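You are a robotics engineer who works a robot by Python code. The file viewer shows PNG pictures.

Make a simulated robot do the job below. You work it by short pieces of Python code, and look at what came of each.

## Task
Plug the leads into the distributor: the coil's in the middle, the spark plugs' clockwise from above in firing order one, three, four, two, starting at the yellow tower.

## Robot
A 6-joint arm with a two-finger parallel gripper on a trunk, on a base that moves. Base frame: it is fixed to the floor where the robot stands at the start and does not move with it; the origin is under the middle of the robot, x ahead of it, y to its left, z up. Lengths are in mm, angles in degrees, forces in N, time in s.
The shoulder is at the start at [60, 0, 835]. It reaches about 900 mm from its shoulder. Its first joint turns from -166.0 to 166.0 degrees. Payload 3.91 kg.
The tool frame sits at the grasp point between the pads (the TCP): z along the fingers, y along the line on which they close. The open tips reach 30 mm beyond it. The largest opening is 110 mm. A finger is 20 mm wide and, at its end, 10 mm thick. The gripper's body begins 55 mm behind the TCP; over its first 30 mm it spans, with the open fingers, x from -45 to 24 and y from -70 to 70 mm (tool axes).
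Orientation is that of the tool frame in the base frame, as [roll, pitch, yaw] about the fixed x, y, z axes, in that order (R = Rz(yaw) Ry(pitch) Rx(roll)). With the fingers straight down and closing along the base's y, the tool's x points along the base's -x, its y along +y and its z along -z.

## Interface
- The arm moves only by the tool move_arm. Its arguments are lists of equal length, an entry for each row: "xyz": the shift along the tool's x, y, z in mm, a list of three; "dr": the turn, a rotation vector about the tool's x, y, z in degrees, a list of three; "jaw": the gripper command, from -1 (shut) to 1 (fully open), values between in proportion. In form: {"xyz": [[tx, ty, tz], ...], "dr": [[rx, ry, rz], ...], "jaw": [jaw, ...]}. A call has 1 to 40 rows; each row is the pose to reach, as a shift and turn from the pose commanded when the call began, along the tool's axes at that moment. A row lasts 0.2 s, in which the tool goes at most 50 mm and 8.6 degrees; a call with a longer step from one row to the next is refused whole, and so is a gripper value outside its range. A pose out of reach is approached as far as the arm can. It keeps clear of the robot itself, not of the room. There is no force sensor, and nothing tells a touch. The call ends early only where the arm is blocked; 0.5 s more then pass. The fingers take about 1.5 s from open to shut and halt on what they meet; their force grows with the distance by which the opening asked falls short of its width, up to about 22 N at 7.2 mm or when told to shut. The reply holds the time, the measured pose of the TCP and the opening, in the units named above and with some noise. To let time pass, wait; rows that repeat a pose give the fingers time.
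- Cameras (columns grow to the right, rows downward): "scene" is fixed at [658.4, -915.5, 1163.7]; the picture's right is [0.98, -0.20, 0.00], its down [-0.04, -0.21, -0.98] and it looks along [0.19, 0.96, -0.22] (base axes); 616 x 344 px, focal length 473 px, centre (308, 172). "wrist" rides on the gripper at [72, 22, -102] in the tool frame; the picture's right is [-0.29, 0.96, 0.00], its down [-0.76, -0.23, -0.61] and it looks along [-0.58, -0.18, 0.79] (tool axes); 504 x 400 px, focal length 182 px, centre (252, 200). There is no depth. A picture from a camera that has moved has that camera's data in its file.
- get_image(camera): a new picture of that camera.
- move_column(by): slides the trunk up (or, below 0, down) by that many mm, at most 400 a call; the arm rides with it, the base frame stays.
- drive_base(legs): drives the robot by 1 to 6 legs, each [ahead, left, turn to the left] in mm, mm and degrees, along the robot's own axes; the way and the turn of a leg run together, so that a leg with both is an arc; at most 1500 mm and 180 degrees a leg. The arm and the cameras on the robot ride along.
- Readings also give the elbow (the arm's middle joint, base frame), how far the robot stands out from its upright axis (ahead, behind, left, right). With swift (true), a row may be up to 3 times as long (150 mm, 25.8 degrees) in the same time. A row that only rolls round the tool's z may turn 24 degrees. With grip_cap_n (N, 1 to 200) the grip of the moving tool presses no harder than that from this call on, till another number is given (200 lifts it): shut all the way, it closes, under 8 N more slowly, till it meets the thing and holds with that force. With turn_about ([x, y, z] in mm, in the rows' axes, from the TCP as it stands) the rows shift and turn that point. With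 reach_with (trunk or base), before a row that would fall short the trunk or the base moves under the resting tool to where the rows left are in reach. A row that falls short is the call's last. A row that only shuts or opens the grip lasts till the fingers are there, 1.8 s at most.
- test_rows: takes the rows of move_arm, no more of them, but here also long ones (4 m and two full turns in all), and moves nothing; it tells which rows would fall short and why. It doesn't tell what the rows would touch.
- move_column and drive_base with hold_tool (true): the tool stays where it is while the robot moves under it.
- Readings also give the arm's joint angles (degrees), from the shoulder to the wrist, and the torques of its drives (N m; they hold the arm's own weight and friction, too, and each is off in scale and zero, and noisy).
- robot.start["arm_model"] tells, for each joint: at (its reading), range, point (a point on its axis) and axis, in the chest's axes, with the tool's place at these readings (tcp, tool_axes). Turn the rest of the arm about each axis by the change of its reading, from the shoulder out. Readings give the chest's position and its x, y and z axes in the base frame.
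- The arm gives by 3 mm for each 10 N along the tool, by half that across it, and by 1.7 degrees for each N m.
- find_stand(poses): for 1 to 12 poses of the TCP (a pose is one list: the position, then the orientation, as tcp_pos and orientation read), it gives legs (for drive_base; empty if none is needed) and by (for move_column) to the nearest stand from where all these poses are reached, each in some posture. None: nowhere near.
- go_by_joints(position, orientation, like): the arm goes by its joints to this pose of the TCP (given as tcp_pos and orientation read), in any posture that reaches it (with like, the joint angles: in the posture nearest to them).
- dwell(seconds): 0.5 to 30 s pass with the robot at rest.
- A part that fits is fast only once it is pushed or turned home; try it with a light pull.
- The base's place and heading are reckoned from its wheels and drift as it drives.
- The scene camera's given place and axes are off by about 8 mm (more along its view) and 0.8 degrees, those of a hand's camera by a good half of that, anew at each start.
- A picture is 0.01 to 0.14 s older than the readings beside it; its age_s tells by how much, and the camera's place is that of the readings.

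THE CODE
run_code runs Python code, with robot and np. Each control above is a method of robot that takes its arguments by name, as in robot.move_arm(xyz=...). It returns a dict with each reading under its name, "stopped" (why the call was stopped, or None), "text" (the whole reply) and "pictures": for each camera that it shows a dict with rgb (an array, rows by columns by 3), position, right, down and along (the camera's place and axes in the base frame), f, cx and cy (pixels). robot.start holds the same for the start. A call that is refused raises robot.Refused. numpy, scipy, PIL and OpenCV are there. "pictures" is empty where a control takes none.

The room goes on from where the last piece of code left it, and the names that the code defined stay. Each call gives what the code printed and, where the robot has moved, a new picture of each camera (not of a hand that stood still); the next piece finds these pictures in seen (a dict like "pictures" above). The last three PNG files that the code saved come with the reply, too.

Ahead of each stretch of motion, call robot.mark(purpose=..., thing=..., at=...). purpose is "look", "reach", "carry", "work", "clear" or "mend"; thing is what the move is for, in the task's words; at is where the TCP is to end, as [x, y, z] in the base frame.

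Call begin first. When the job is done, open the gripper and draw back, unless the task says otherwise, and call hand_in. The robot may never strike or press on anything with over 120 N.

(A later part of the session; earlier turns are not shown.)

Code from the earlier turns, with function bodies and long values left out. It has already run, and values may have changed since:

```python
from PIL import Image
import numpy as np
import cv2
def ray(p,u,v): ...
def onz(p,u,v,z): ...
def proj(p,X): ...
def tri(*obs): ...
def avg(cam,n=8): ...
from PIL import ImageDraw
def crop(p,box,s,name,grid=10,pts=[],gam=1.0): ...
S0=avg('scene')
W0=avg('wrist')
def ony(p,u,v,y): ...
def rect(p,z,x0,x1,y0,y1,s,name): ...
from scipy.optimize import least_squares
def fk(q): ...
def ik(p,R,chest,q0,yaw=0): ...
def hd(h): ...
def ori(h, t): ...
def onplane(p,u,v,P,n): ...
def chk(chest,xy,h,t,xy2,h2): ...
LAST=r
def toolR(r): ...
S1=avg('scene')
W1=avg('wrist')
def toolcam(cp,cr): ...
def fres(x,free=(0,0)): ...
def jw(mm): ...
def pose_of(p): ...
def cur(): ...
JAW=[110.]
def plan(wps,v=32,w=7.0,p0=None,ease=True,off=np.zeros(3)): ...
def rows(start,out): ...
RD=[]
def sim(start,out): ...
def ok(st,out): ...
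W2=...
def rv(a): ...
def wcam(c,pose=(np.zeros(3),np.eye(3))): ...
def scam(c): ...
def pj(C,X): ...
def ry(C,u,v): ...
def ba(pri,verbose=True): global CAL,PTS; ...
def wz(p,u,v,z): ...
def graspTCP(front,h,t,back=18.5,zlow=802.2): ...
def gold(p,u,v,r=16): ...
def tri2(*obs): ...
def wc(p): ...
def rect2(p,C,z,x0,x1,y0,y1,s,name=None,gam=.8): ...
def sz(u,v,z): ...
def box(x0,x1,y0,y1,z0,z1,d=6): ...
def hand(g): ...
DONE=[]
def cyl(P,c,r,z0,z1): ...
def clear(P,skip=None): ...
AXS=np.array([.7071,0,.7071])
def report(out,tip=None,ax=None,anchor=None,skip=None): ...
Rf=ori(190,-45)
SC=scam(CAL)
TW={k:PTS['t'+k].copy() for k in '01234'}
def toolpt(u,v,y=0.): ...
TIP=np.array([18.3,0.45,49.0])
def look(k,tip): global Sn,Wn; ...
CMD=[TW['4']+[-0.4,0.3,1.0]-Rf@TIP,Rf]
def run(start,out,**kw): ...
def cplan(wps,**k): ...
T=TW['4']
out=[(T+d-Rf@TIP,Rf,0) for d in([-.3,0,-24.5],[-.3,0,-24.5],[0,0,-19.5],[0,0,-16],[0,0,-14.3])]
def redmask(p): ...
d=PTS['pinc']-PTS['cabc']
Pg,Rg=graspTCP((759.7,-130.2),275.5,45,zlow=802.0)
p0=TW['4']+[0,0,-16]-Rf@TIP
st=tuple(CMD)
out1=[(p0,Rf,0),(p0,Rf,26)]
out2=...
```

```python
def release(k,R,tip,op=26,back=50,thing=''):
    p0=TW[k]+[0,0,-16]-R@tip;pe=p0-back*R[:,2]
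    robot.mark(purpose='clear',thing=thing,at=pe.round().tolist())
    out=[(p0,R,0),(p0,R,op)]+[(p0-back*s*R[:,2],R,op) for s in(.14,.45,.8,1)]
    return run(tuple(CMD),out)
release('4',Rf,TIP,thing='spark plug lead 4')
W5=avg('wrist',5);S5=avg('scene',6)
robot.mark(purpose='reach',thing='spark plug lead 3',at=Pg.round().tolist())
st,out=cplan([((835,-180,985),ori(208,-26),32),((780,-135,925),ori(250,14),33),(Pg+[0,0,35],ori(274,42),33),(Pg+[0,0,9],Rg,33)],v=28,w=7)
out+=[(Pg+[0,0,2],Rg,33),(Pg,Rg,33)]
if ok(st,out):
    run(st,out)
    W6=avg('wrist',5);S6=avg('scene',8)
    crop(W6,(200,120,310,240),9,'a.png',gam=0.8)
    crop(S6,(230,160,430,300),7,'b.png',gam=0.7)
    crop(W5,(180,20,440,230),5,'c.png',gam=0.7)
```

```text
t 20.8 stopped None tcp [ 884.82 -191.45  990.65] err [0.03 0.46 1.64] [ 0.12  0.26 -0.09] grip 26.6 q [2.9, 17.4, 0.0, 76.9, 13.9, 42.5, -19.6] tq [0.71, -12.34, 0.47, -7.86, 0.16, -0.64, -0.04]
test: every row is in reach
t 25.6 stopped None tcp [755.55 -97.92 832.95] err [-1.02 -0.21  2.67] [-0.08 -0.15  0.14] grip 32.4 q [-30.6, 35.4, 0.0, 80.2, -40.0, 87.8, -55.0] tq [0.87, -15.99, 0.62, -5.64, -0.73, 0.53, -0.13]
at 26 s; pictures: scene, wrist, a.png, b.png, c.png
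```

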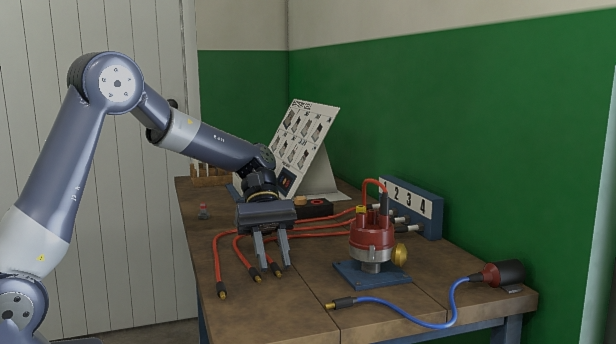

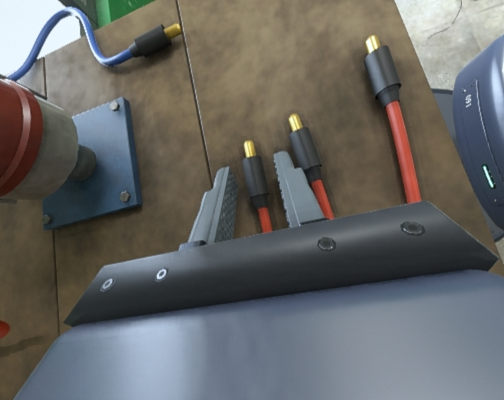

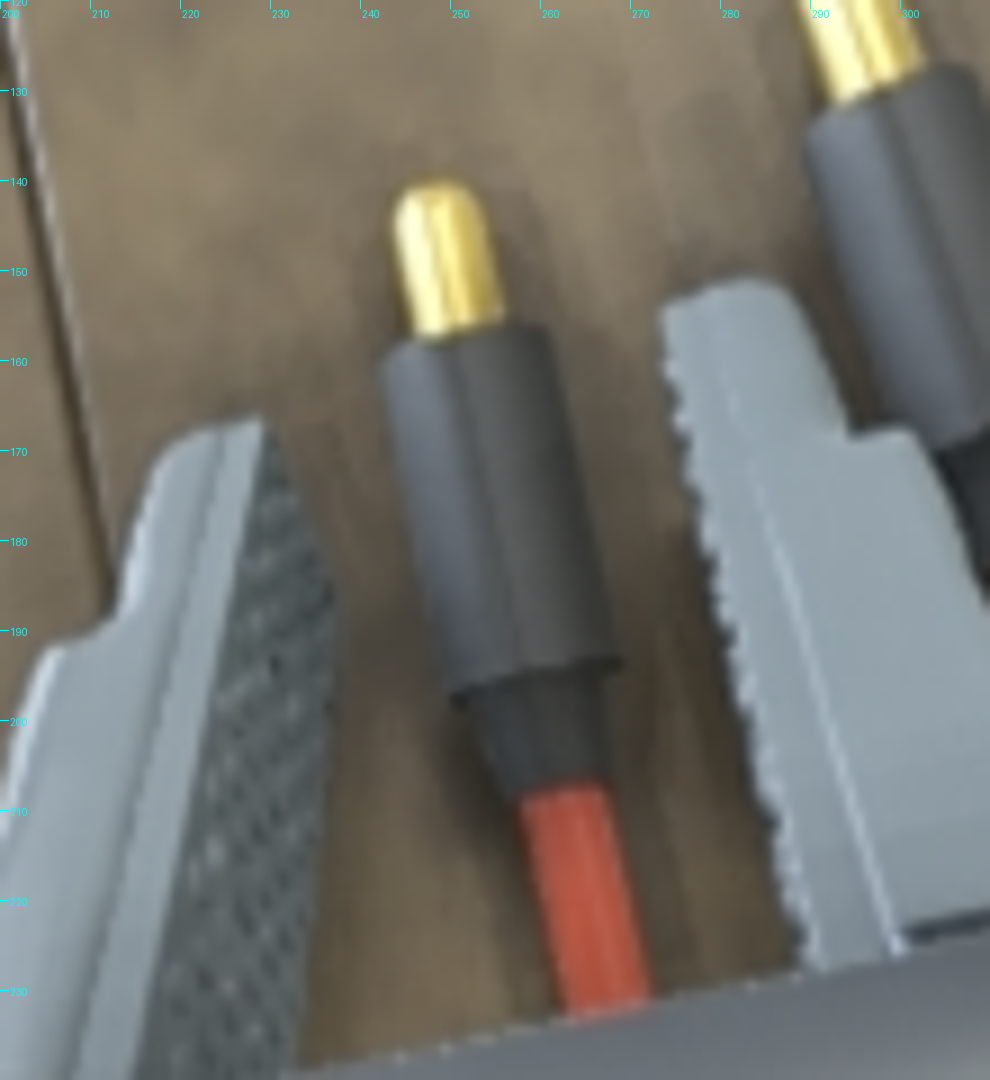

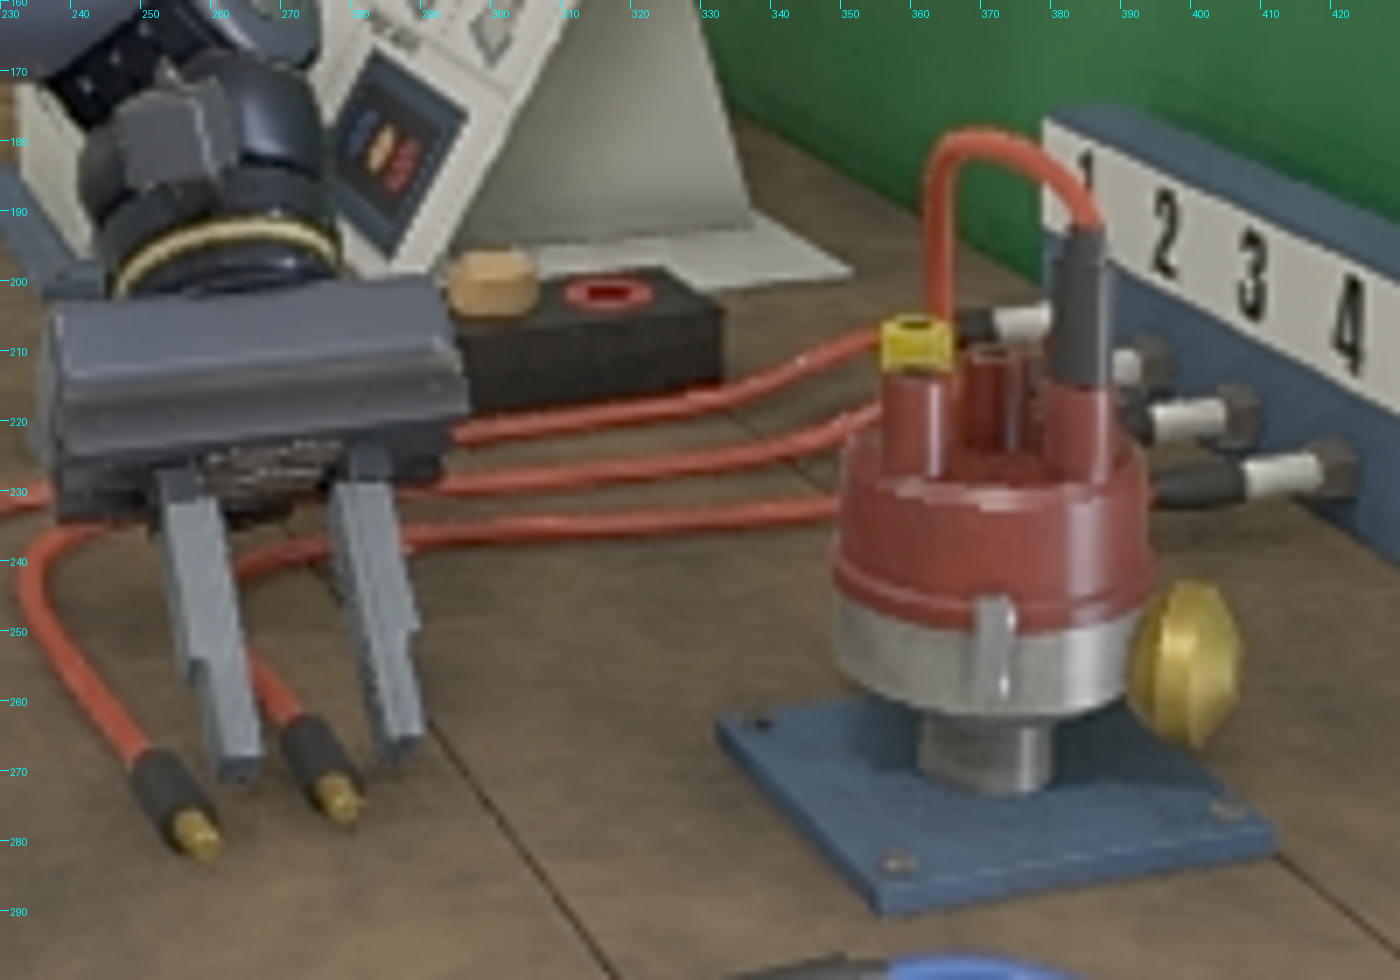

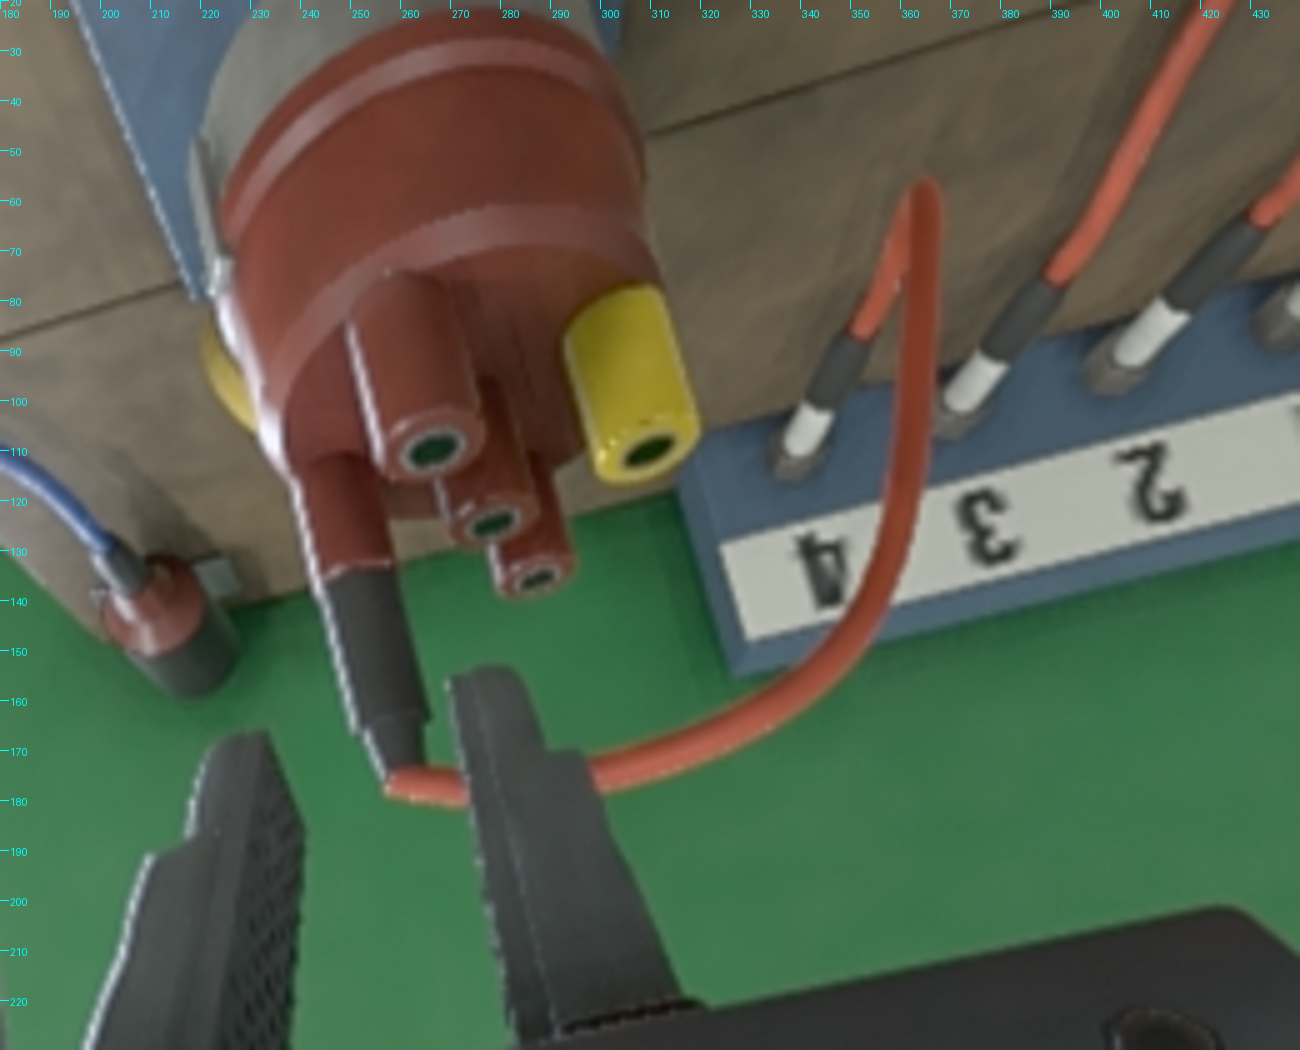

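```python
print(LAST['tcp_pos'],[ (a[0]-a[2]).round(1).tolist() for a in RD])
CMD[0]=CMD[0]+[-0.3,0,2.0]
st=tuple(CMD);out=[(Pg,Rg,33),(Pg,Rg,0)]
run(st,out)
W7=avg('wrist',5);S7=avg('scene',6)
crop(W7,(200,120,310,240),9,'a.png',gam=0.8,pts=pj(wcam(CAL),[TIP,TIP-15*AXS,TIP-56.3*AXS]))
# lead 4's arch from two views
def trace(Cw,wpts,Cs,spts):
    sp=np.array(spts,float);t=np.linspace(0,len(sp)-1,300);sp=np.stack([np.interp(t,range(len(sp)),sp[:,i]) for i in(0,1)],1);o=[]
    for w in wpts:
        c=[tri2((Cw,*w),(Cs,*s)) for s in sp];i=np.argmin([sum(a[1]) for a in c]);o.append(c[i][0])
    return np.array(o)
print(trace(wc(W5),[(260,176.5),(270,178),(300,175),(320,168.5),(337,159),(352,143),(361,120),(364.5,90)],SC,[(385,193),(383,187),(379,182.5),(373,180.3),(368,180.5),(365,184),(364,192),(364.3,204),(365,215),(368,225)]))
```

```text
[756.4, -97.1, 831.4] [[0.5, 0.7, -1.9], [-0.8, 0.8, -1.0], [0.6, -0.9, -1.2], [-1.3, -0.2, 1.4], [-0.5, -1.8, -1.0], [-2.0, -0.4, 1.5], [-0.7, -0.7, 0.4], [-0.9, 1.1, -0.4], [0.4, -0.6, -0.1], [0.9, 0.8, -1.6]]
t 26.5 stopped None tcp [755.83 -97.49 829.92] err [-0.75  0.22 -0.36] [-0.06 -0.09  0.11] grip 14.5 q [-30.7, 35.6, 0.0, 80.2, -40.0, 87.7, -54.9] tq [1.15, -14.48, 0.12, -5.67, -0.61, 0.25, -0.06]
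[[ 939.49 -182.    964.94]
 [ 941.02 -172.78  968.05]
 [ 937.06 -145.15  972.27]
 [ 940.62 -123.93  968.98]
 [ 958.58  -96.29  958.54]
 [ 985.78  -58.79  935.04]
 [ 941.23  -71.18  929.21]
 [ 949.63  -51.51  892.76]]
at 27 s; pictures: scene, wrist, a.png
```

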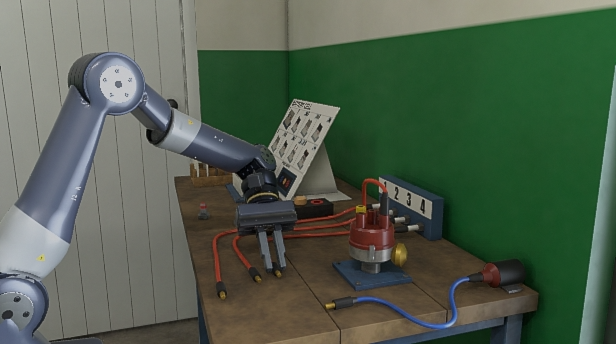

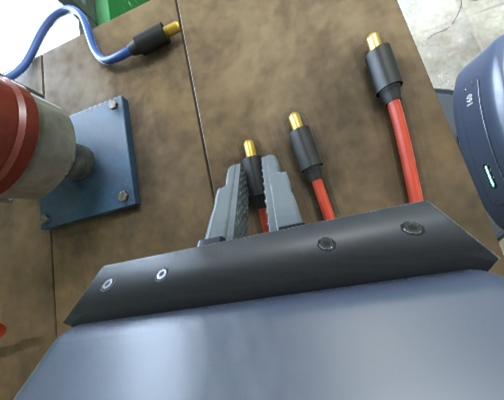

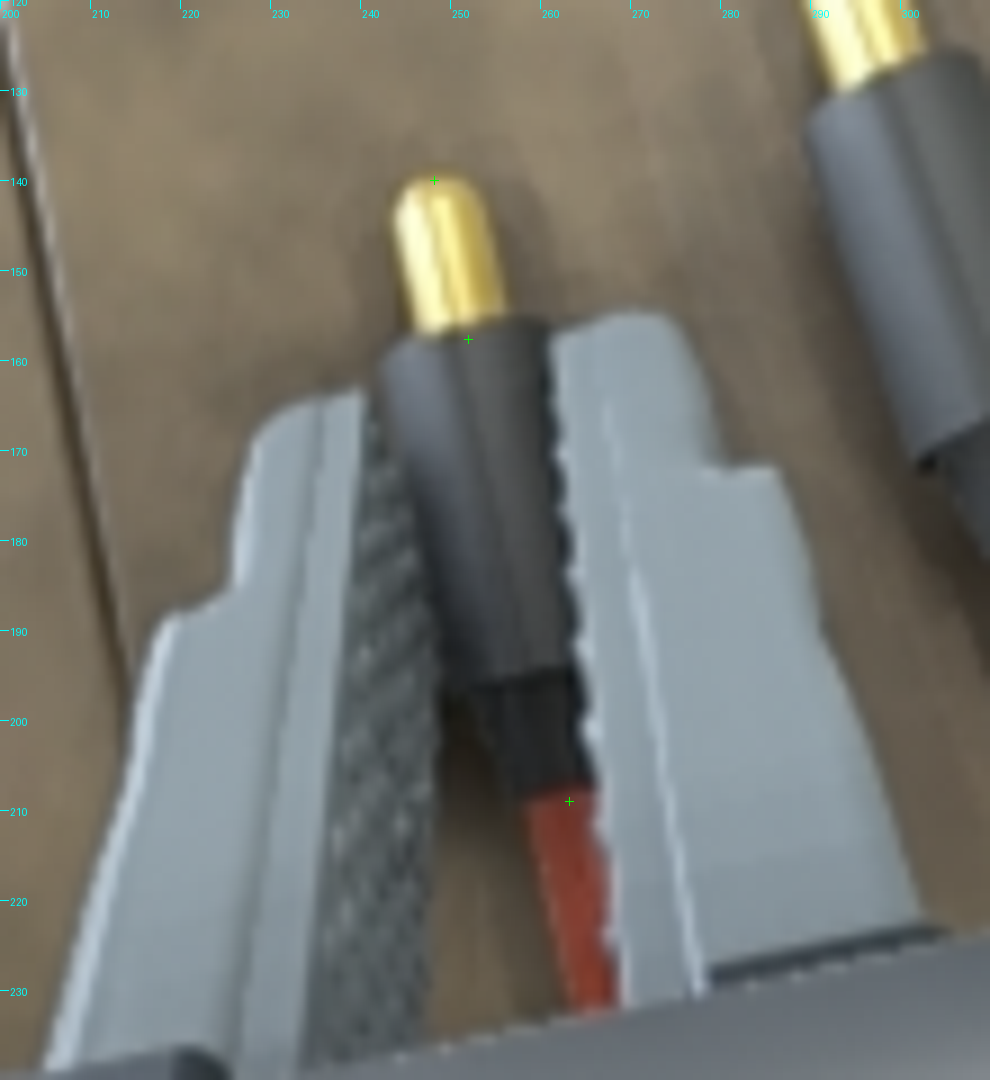

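```python
TIP=np.array([18.7,0.4,49.3]);JAW[0]=0
Rf=ori(176,-45);T=TW['3']
st,out=cplan([((764,-143,850),ori(270,38),0),((795,-137,912),ori(238,8),0),((850,-137,938),ori(200,-24),0),((905,-140,935),ori(178,-43),0),(T+[-12,1,8],Rf,0),(T+[0,0,6],Rf,0)],v=22,w=6.8,off=TIP)
report(out,TIP,AXS,np.array([1031.5,64,824]));print(ok(st,out))
```

```text
[-30  35  79 -39  89 -56] fing 11 body 51 tip [ 761. -145.  818.] plug 9 span 314
[-28  34  75 -36  91 -58] fing 31 body 75 tip [ 762. -144.  836.] plug 28 span 311
[-27  33  72 -33  94 -59] fing 50 body 82 tip [ 764. -143.  853.] plug 46 span 308
[-25  32  68 -29  96 -58] fing 65 body 79 tip [ 767. -142.  865.] plug 60 span 304
[-22  32  65 -25  98 -57] fing 79 body 77 tip [ 771. -140.  877.] plug 72 span 301
[-20  32  61 -21  99 -55] fing 89 body 76 tip [ 776. -139.  887.] plug 82 span 298
[-18  32  58 -17 100 -53] fing 83 body 77 tip [ 781. -138.  896.] plug 91 span 296
[-15  32  55 -12 101 -51] fing 77 body 80 tip [ 786. -137.  903.] plug 89 span 295
[-13  32  53  -8 101 -48] fing 73 body 83 tip [ 792. -137.  909.] plug 84 span 294
[-11  31  53  -5 100 -45] fing 69 body 79 tip [ 798. -137.  914.] plug 80 span 294
[-10  30  54  -3  97 -41] fing 68 body 79 tip [ 804. -137.  919.] plug 76 span 295
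[ -8  28  55   0  93 -37] fing 67 body 82 tip [ 810. -137.  924.] plug 73 span 297
[ -7  27  56   1  90 -33] fing 63 body 86 tip [ 817. -137.  929.] plug 70 span 299
[ -6  25  58   3  86 -30] fing 60 body 92 tip [ 824. -137.  932.] plug 67 span 300
[ -5  24  60   5  81 -26] fing 57 body 96 tip [ 832. -137.  935.] plug 62 span 302
[ -4  23  62   6  77 -22] fing 55 body 101 tip [ 840. -137.  937.] plug 56 span 303
[ -4  21  65   7  71 -18] fing 52 body 104 tip [ 849. -137.  938.] plug 50 span 303
[ -4  20  68   5  65 -13] fing 49 body 107 tip [ 859. -137.  938.] plug 44 span 302
[-5 19 71  2 59 -6] fing 44 body 106 tip [ 870. -138.  937.] plug 35 span 300
[-6 18 73 -1 52  1] fing 38 body 102 tip [ 882. -139.  937.] plug 24 span 298
[-7 18 75 -6 46  9] fing 34 body 96 tip [ 896. -139.  936.] plug 13 span 294
[ -8  20  75 -11  43  16] fing 25 body 86 tip [ 913. -140.  934.] plug 7 span 289
[ -8  23  72 -12  42  18] fing 14 body 69 tip [ 935. -142.  931.] plug 7 span 280
[ -8  25  70 -13  42  18] fing 12 body 59 tip [ 949. -143.  929.] plug 2 span 276
[ -8  26  69 -12  42  18] fing 12 body 54 tip [ 954. -143.  928.] plug 1 span 274
test: every row is in reach
True
at 27 s; pictures: scene, wrist
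```

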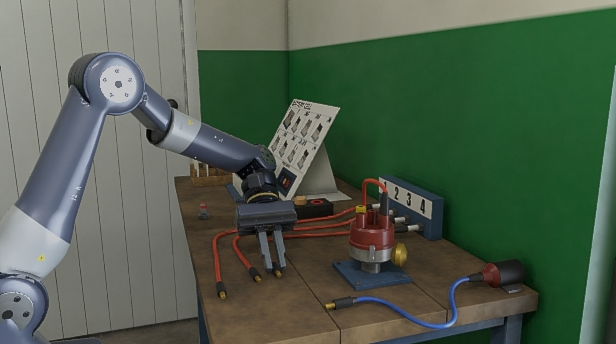

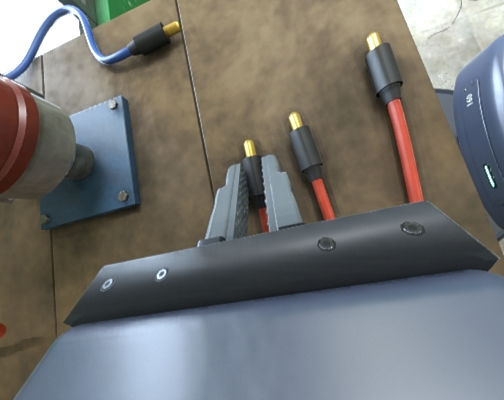

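```python
out=out[:-3]+[(T+np.array([-d,d*.08,6+d*.12])-Rf@TIP,Rf,0) for d in(27,16,8,3,0)]
robot.mark(purpose='carry',thing='spark plug lead 3',at=out[-1][0].round().tolist())
run(st,out);look('3',TIP)
crop(Wn,(170,20,450,240),5,'c.png',gam=0.7)
```

```text
t 32.2 stopped None tcp [ 931.47 -142.    975.06] err [-1.02  0.26 -1.09] [ 0.22  0.12 -0.03] grip 14.5 q [-7.9, 25.3, 0.0, 69.2, -12.2, 42.1, 17.5] tq [-1.06, -14.51, 0.52, -8.54, 0.25, -1.59, -0.09]
tip-tower [-1.1   0.56  4.89] axis [-0.  0. -1.]
at 32 s; pictures: scene, wrist, a.png, b.png, c.png
```

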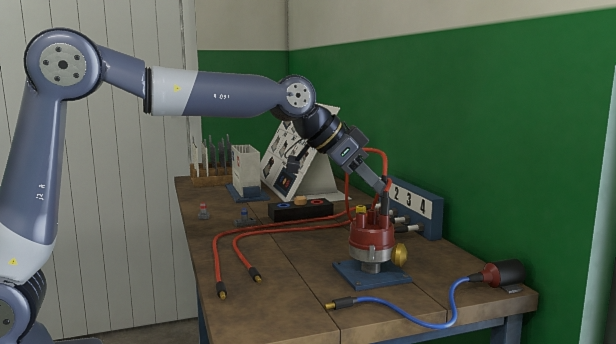

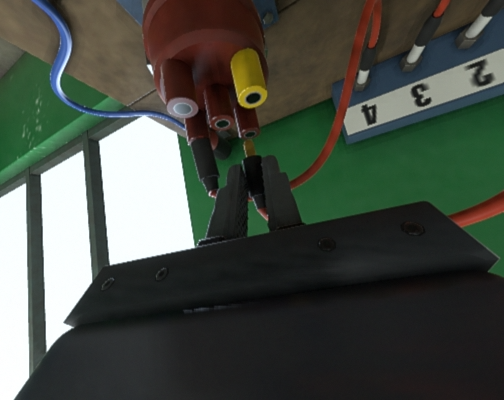

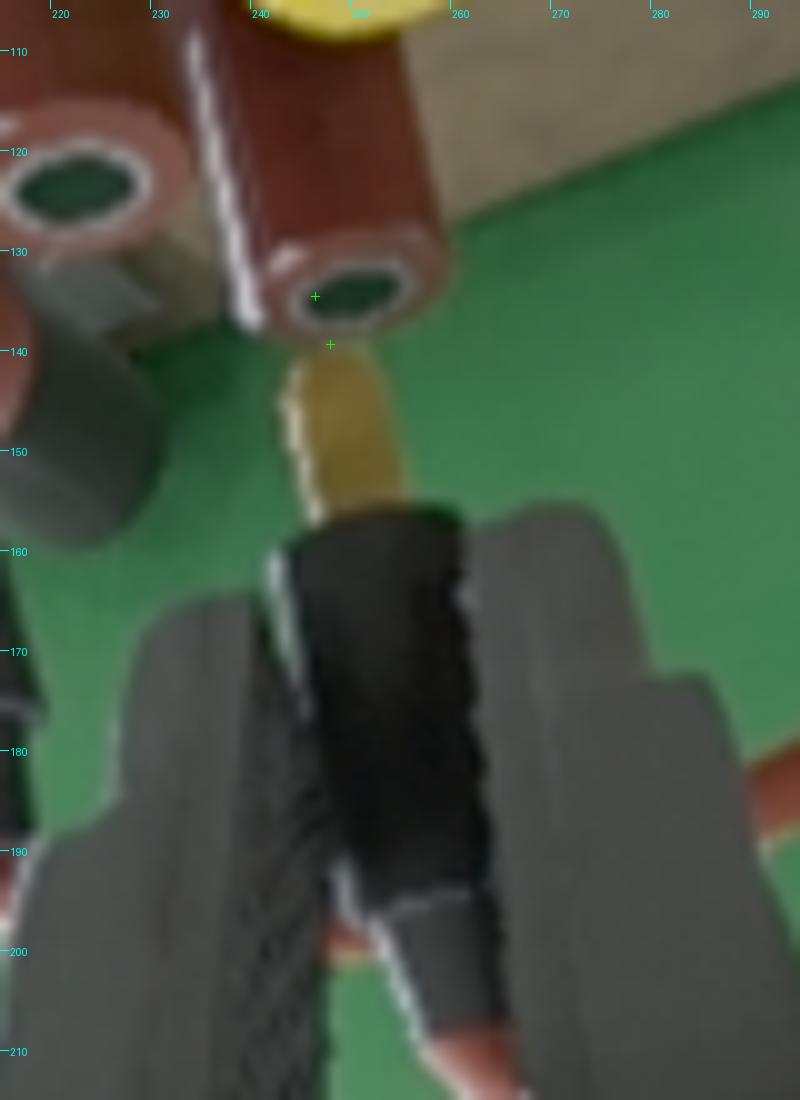

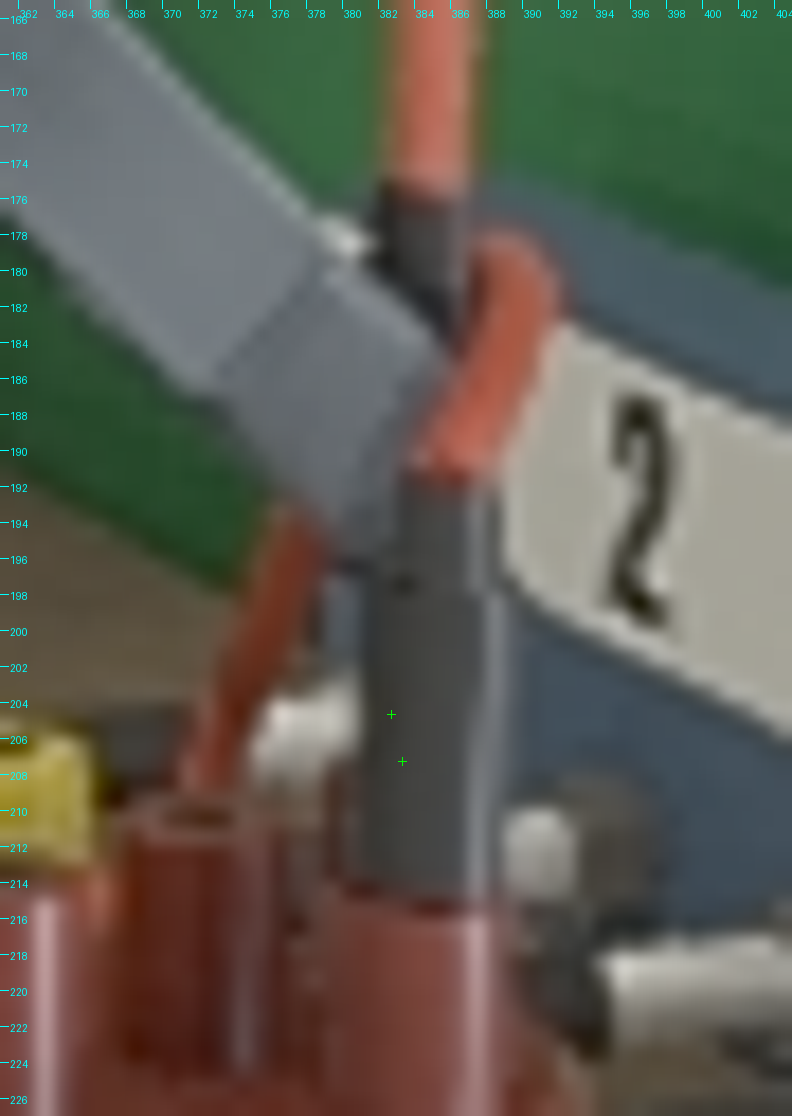

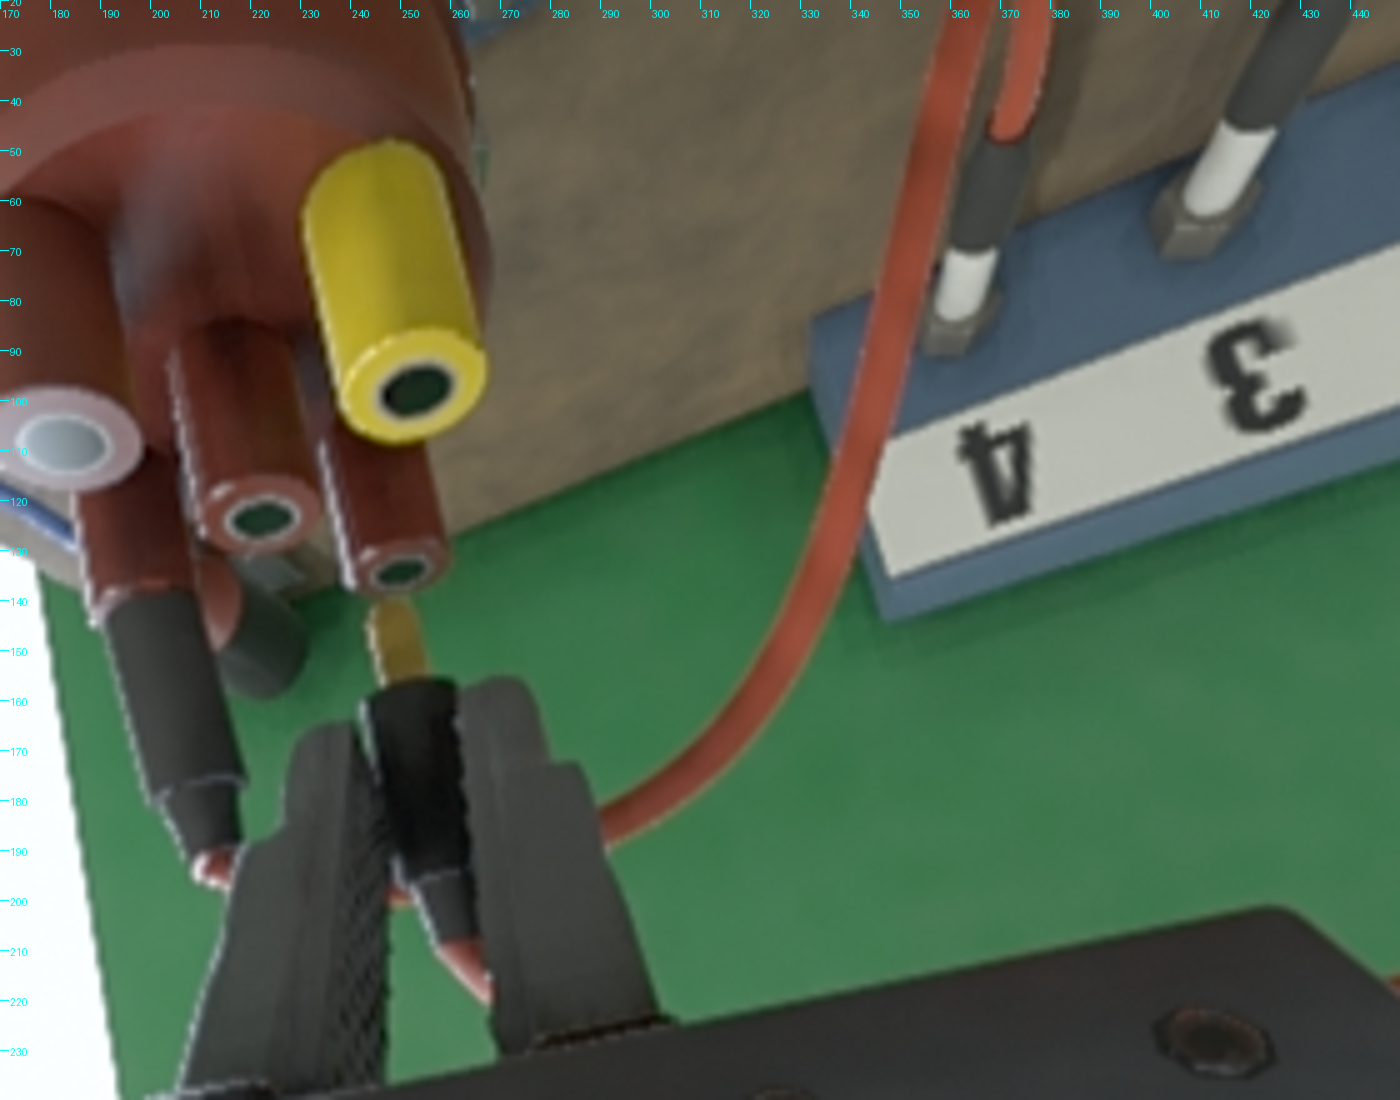

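```python
def hole(p,u,v,r):
    s=8;x0,y0=int(u-r),int(v-r);a=cv2.resize(p['rgb'][y0:y0+2*r+1,x0:x0+2*r+1].astype(np.float32),None,fx=s,fy=s,interpolation=cv2.INTER_CUBIC)
    g=a[...,0];c=g[int((v-y0)*s),int((u-x0)*s)];m=(np.abs(g-c)<22).astype(np.uint8)
    n,l=cv2.connectedComponents(m);yy,xx=np.nonzero(l==l[int((v-y0)*s),int((u-x0)*s)]);return np.array([x0+(xx.mean()+.5)/s,y0+(yy.mean()+.5)/s]).round(2)
def locate(obs,tip,sobs=[]):
    def f(x):
        R=rv(x[3:])@CMD[1];p=CMD[0]+CMD[1]@tip+x[:3]-R@tip;C=wcam(CAL,(p,R))
        r=[(pj(C,TW[k])-uv)/.35 for k,uv in obs.items()]+[(pj(SC,p+R@X)-uv)/np.array([.35,.8]) for X,uv in sobs]
        return np.r_[np.concatenate(r),x[:3]/3,x[3:]/.3]
    s=least_squares(f,np.zeros(6));print('shift',s.x,'sd',np.sqrt(np.diag(np.linalg.inv(s.jac.T@s.jac))),'res',s.fun[:-6]*.35);return s.x
obs={'3':hole(Wn,250.1,134.2,9),'0':hole(Wn,222.6,123.6,10),'1':hole(Wn,253.4,97.9,12),'2':np.array([182.5,108.3])};print(obs)
x=locate(obs,TIP);x2=locate(obs,TIP,[(TIP-56.3*AXS,np.array([384.5,175.3]))])
print(LAST['tcp_pos']-CMD[0])
```

```text
{'3': array([250.31, 134.56]), '0': array([222.52, 123.99]), '1': array([253.27,  98.22]), '2': array([182.5, 108.3])}
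shift [-0.26 -2.49 -2.44 -0.05  0.09 -0.05] sd [0.54 0.23 0.4  0.26 0.25 0.24] res [-0.13 -0.03 -0.18 -0.11  0.14 -0.04  0.08  0.14]
shift [-0.41 -2.45 -2.33 -0.06  0.07 -0.05] sd [0.42 0.2  0.31 0.26 0.25 0.24] res [-0.16 -0.06 -0.18 -0.13  0.1  -0.    0.14  0.14  0.1   0.07]
[-2.1  -3.04 -0.55]
at 32 s; pictures: none, as the robot has not moved
```

```python
def fix(x,tip):
    R=rv(x[3:]*0)@CMD[1];CMD[0]=CMD[0]+x[:3]
fix(x2,TIP)
robot.mark(purpose='work',thing='spark plug lead 3',at=(T+[0,0,-16]-Rf@TIP).round().tolist())
out=[(T+np.array(d)-Rf@TIP,Rf,0) for d in([0,0,3],[0,0,1],[0,0,-2],[0,0,-5.5])]
run(tuple(CMD),out);look('3',TIP)
```

```text
t 33.4 stopped None tcp [ 933.7  -139.44  968.02] err [1.21 2.82 3.37] [ 0.09 -0.02  0.12] grip 14.5 q [-8.2, 25.7, 0.0, 70.0, -12.8, 40.5, 18.2] tq [-0.94, -14.43, 0.33, -6.87, 0.09, -0.79, 0.06]
tip-tower [ 1.13  2.94 -2.11] axis [ 0.  0. -1.]
at 34 s; pictures: scene, wrist, a.png, b.png
```

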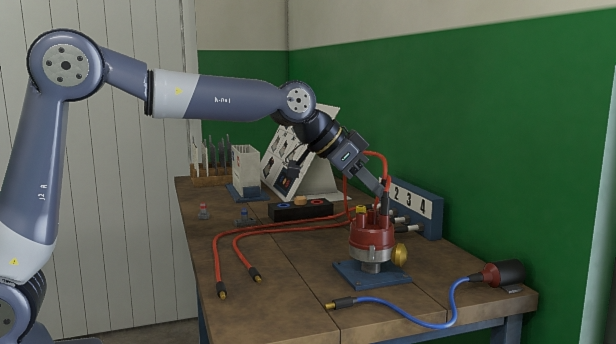

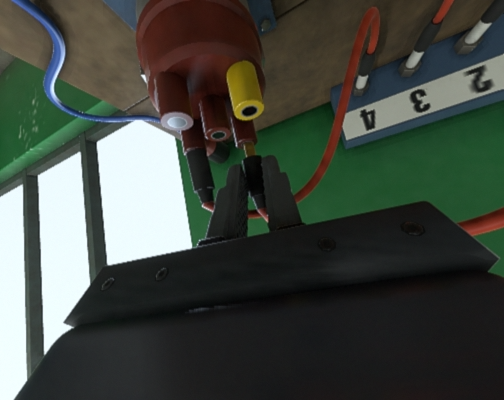

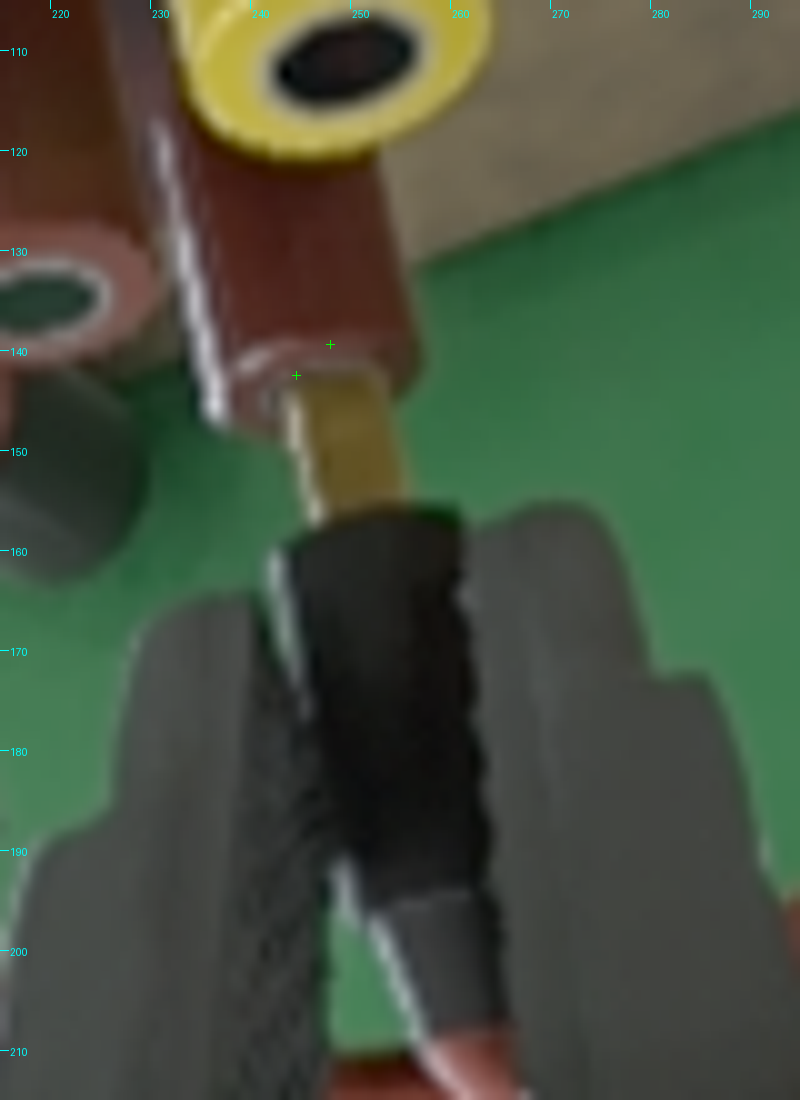

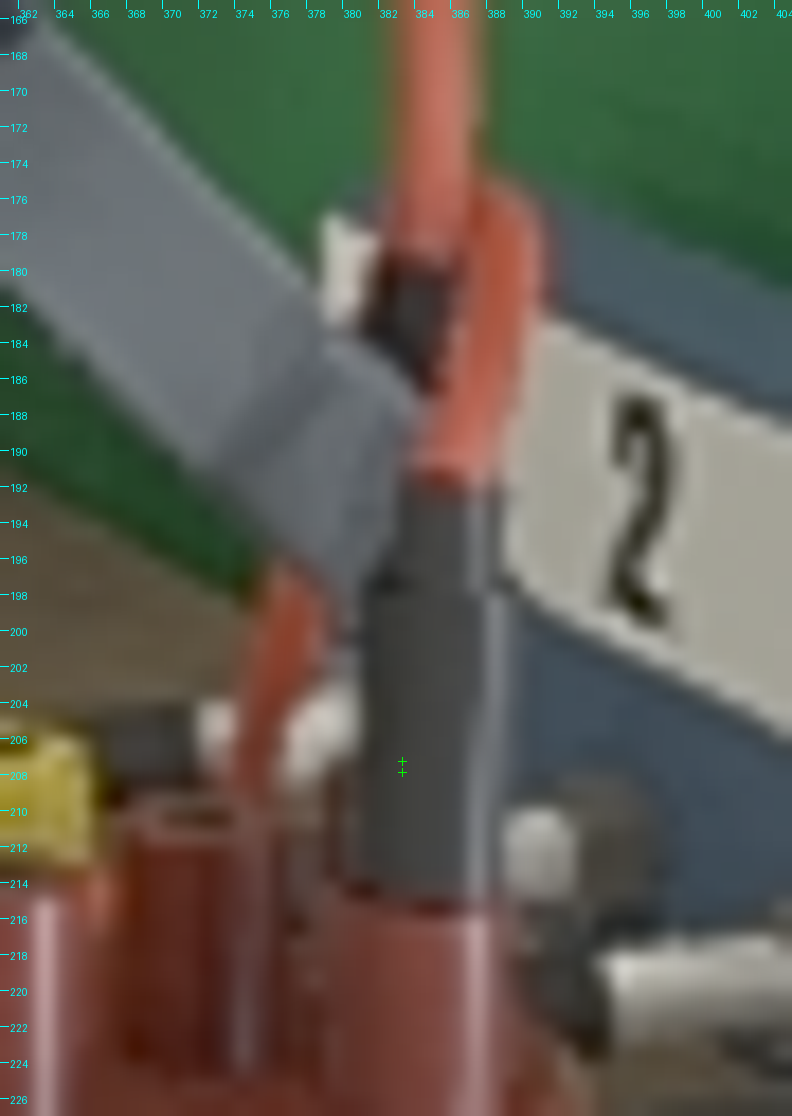

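```python
CMD[0]=CMD[0]+[0,1.0,0.8]
def home(k,R,tip):
    T=TW[k];out=[(T+np.array(d)-R@tip,R,0) for d in([0,0,-8],[0,0,-12],[0,0,-16],[-.1,0,-19.5],[-.2,0,-22.5],[-.3,0,-24.5],[-.3,0,-25],[-.1,0,-21],[0,0,-16.5],[0,0,-14.3])]
    return run(tuple(CMD),out)
home('3',Rf,TIP);look('3',TIP)
crop(Sn,(320,130,430,245),10,'c.png',gam=0.7)
```

```text
t 35.7 stopped None tcp [ 931.78 -139.38  953.93] err [-0.71  2.89 -1.93] [-0.    0.09  0.17] grip 14.5 q [-8.1, 26.1, 0.0, 71.8, -13.3, 38.6, 18.8] tq [-0.99, -16.88, 0.59, -9.8, 0.25, -1.08, 0.03]
tip-tower [ -0.79   2.95 -16.26] axis [-0. -0. -1.]
at 36 s; pictures: scene, wrist, a.png, b.png, c.png
```

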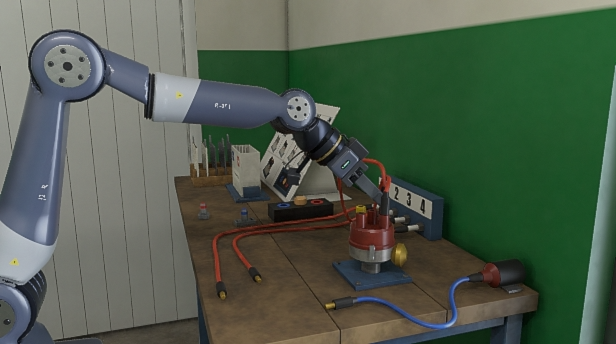

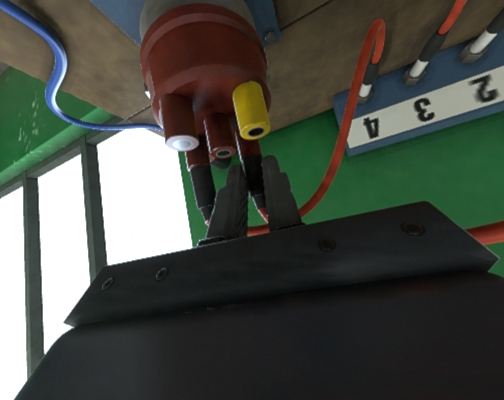

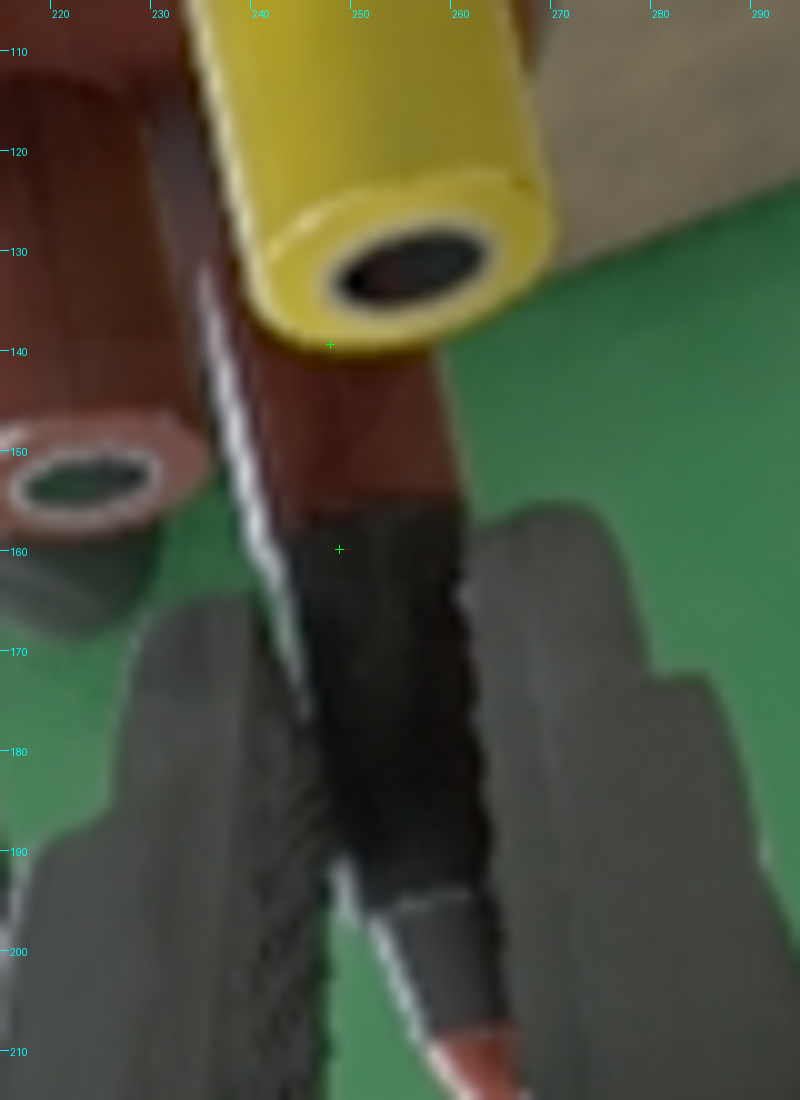

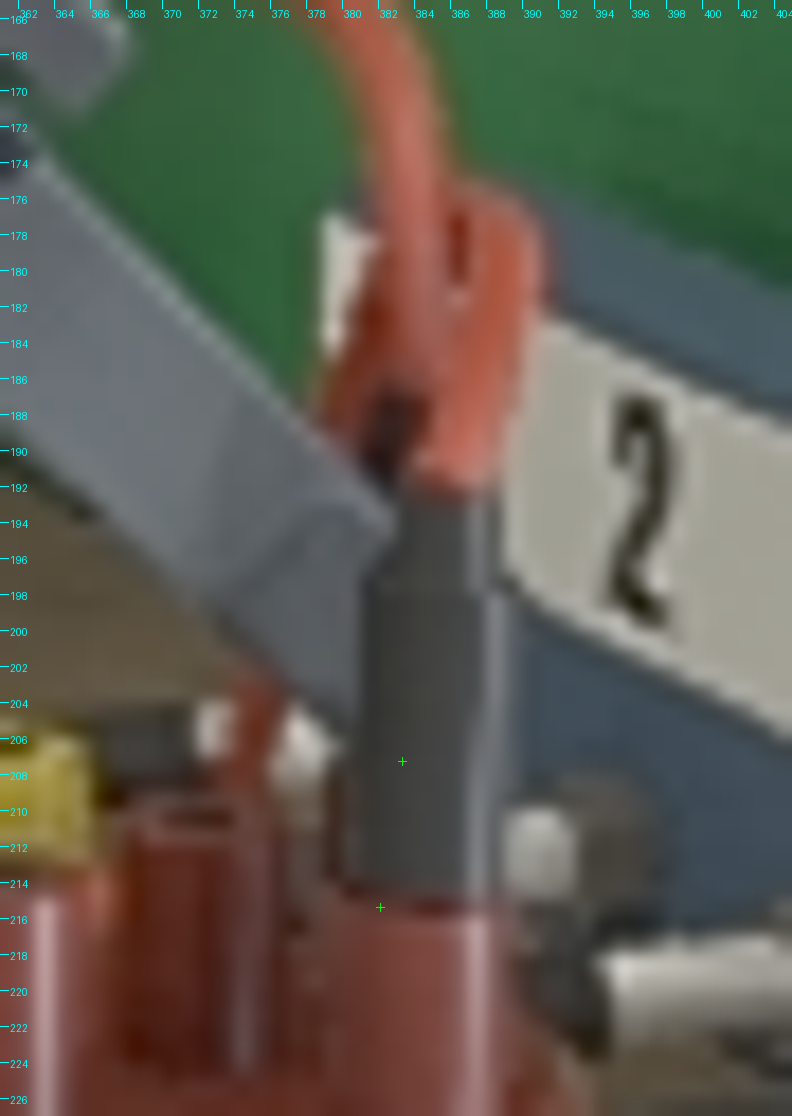

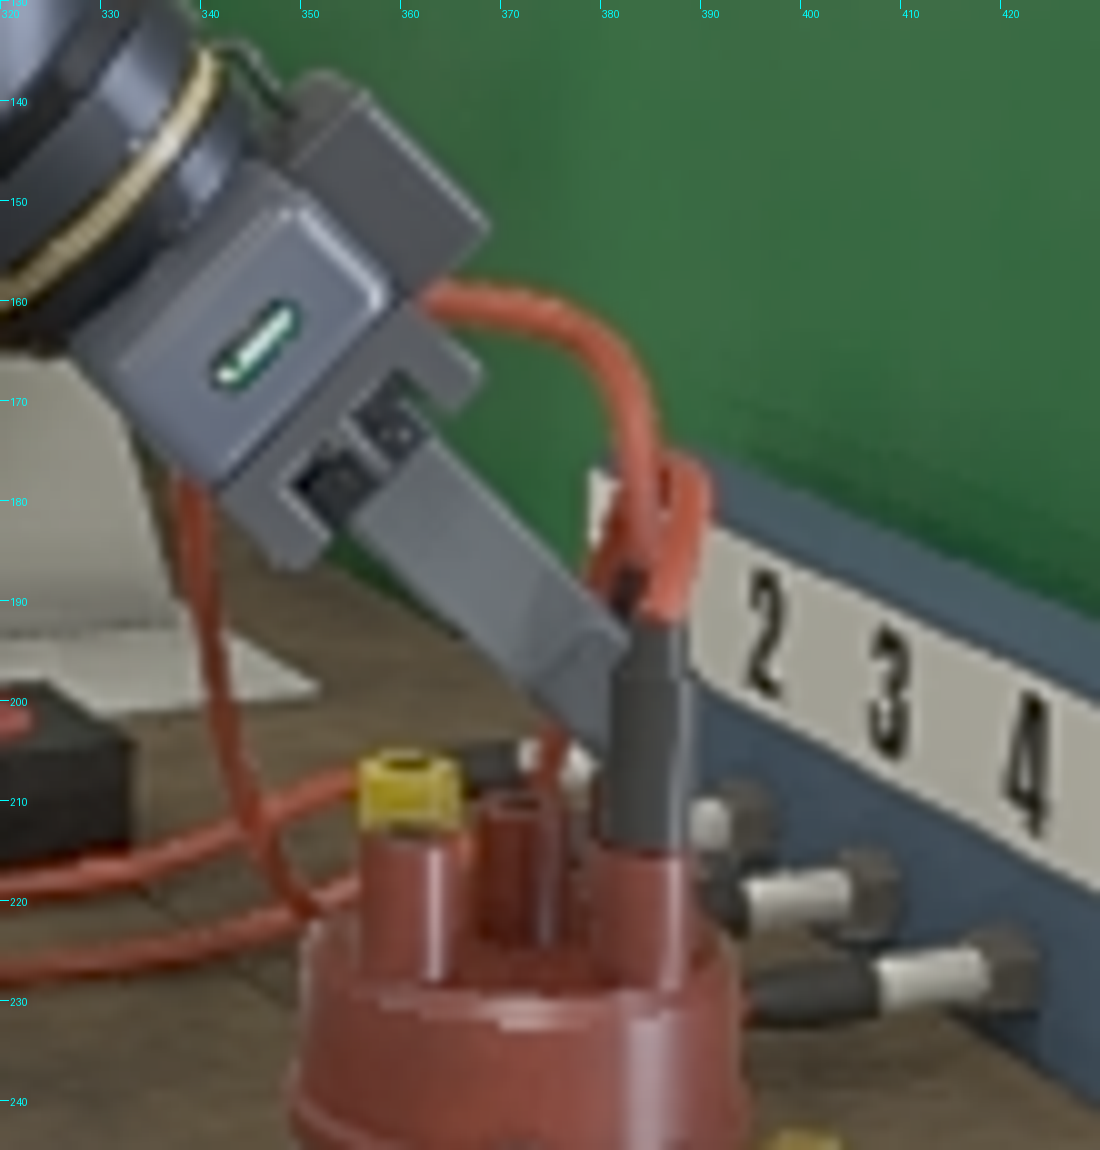

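```python
DONE.append('3')
hc=190.8;front=PTS['pinc']-7.3*hd(hc);print(front)
for t in(15,22):
  for h in(190,182,176,170,165):
    mid=front-16*hd(hc);R=ori(h,t);corner=np.r_[(mid-6.5*hd(h))[:2],802.0];P=corner-R@np.array([-10,0,30.])
    F,B=hand(40);print(t,h,P.round(),round(min(clear(B@R.T+P+[0,0,dz]) for dz in(0,20,40,60,80)),1),ik(P,R,np.array(LAST['chest position']),np.array([8,50,0,46,0,103,0.]))[0].round())
print(tri2((SC,468.8,278.6),(wc(W5),201.5,128.8)))
```

```text
[ 828.43 -268.98  807.89]
15 190 [ 849. -265.  834.] 14.9 [  6.  47.   0.  51.  -4.  97. -16.]
15 182 [ 849. -266.  834.] 9.9 [ 7. 47.  0. 50. -2. 97. -9.]
15 176 [ 849. -266.  834.] 8.9 [ 7. 47.  0. 50. -1. 98. -3.]
15 170 [ 849. -267.  834.] 10.2 [ 8. 47.  0. 50.  0. 98.  2.]
15 165 [ 849. -267.  834.] 13.0 [ 9. 47.  0. 50.  2. 98.  6.]
22 190 [ 852. -265.  834.] 3.4 [  5.  52.   0.  43.  -6. 106. -16.]
22 182 [ 853. -266.  834.] 1.6 [  6.  53.   0.  42.  -3. 107.  -9.]
22 176 [ 853. -267.  834.] 3.3 [  7.  53.   0.  42.  -1. 108.  -3.]
22 170 [ 852. -267.  834.] 7.7 [  8.  53.   0.  42.   1. 108.   2.]
22 165 [ 852. -268.  834.] 12.7 [  9.  53.   0.  42.   2. 107.   6.]
(array([1066.91, -255.63,  822.38]), [0.5, 0.5])
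at 36 s; pictures: none, as the robot has not moved
```

```python
def wire(p,pose,boxes,box_,s,name):
    crop(p,box_,s,name,gam=.7);im=Image.open(name);d=ImageDraw.Draw(im)
    for (x0,x1,y0,y1,z0,z1),col in boxes:
        c=np.array([(x,y,z) for x in(x0,x1) for y in(y0,y1) for z in(z0,z1)],float);uv=(pj(SC,c@pose[1].T+pose[0])-box_[:2])*s
        for i in range(8):
            for j in range(i):
                if bin(i^j).count('1')==1: d.line([*uv[i],*uv[j]],fill=col)
    im.save(name)
B=[((-25,25,-72,72,-108,-55),(0,255,0)),((-45,-25,-30,30,-100,-58),(255,255,0))]
wire(Sn,(CMD[0]+[0,0,-1.5],CMD[1]),B,(300,120,400,210),11,'a.png')
wire(S1,pose_of(W1),B,(225,25,305,100),13,'b.png')
wire(S0,pose_of(W0),B,(70,30,150,100),13,'c.png')
```

```text
at 36 s; pictures: a.png, b.png, c.png
```

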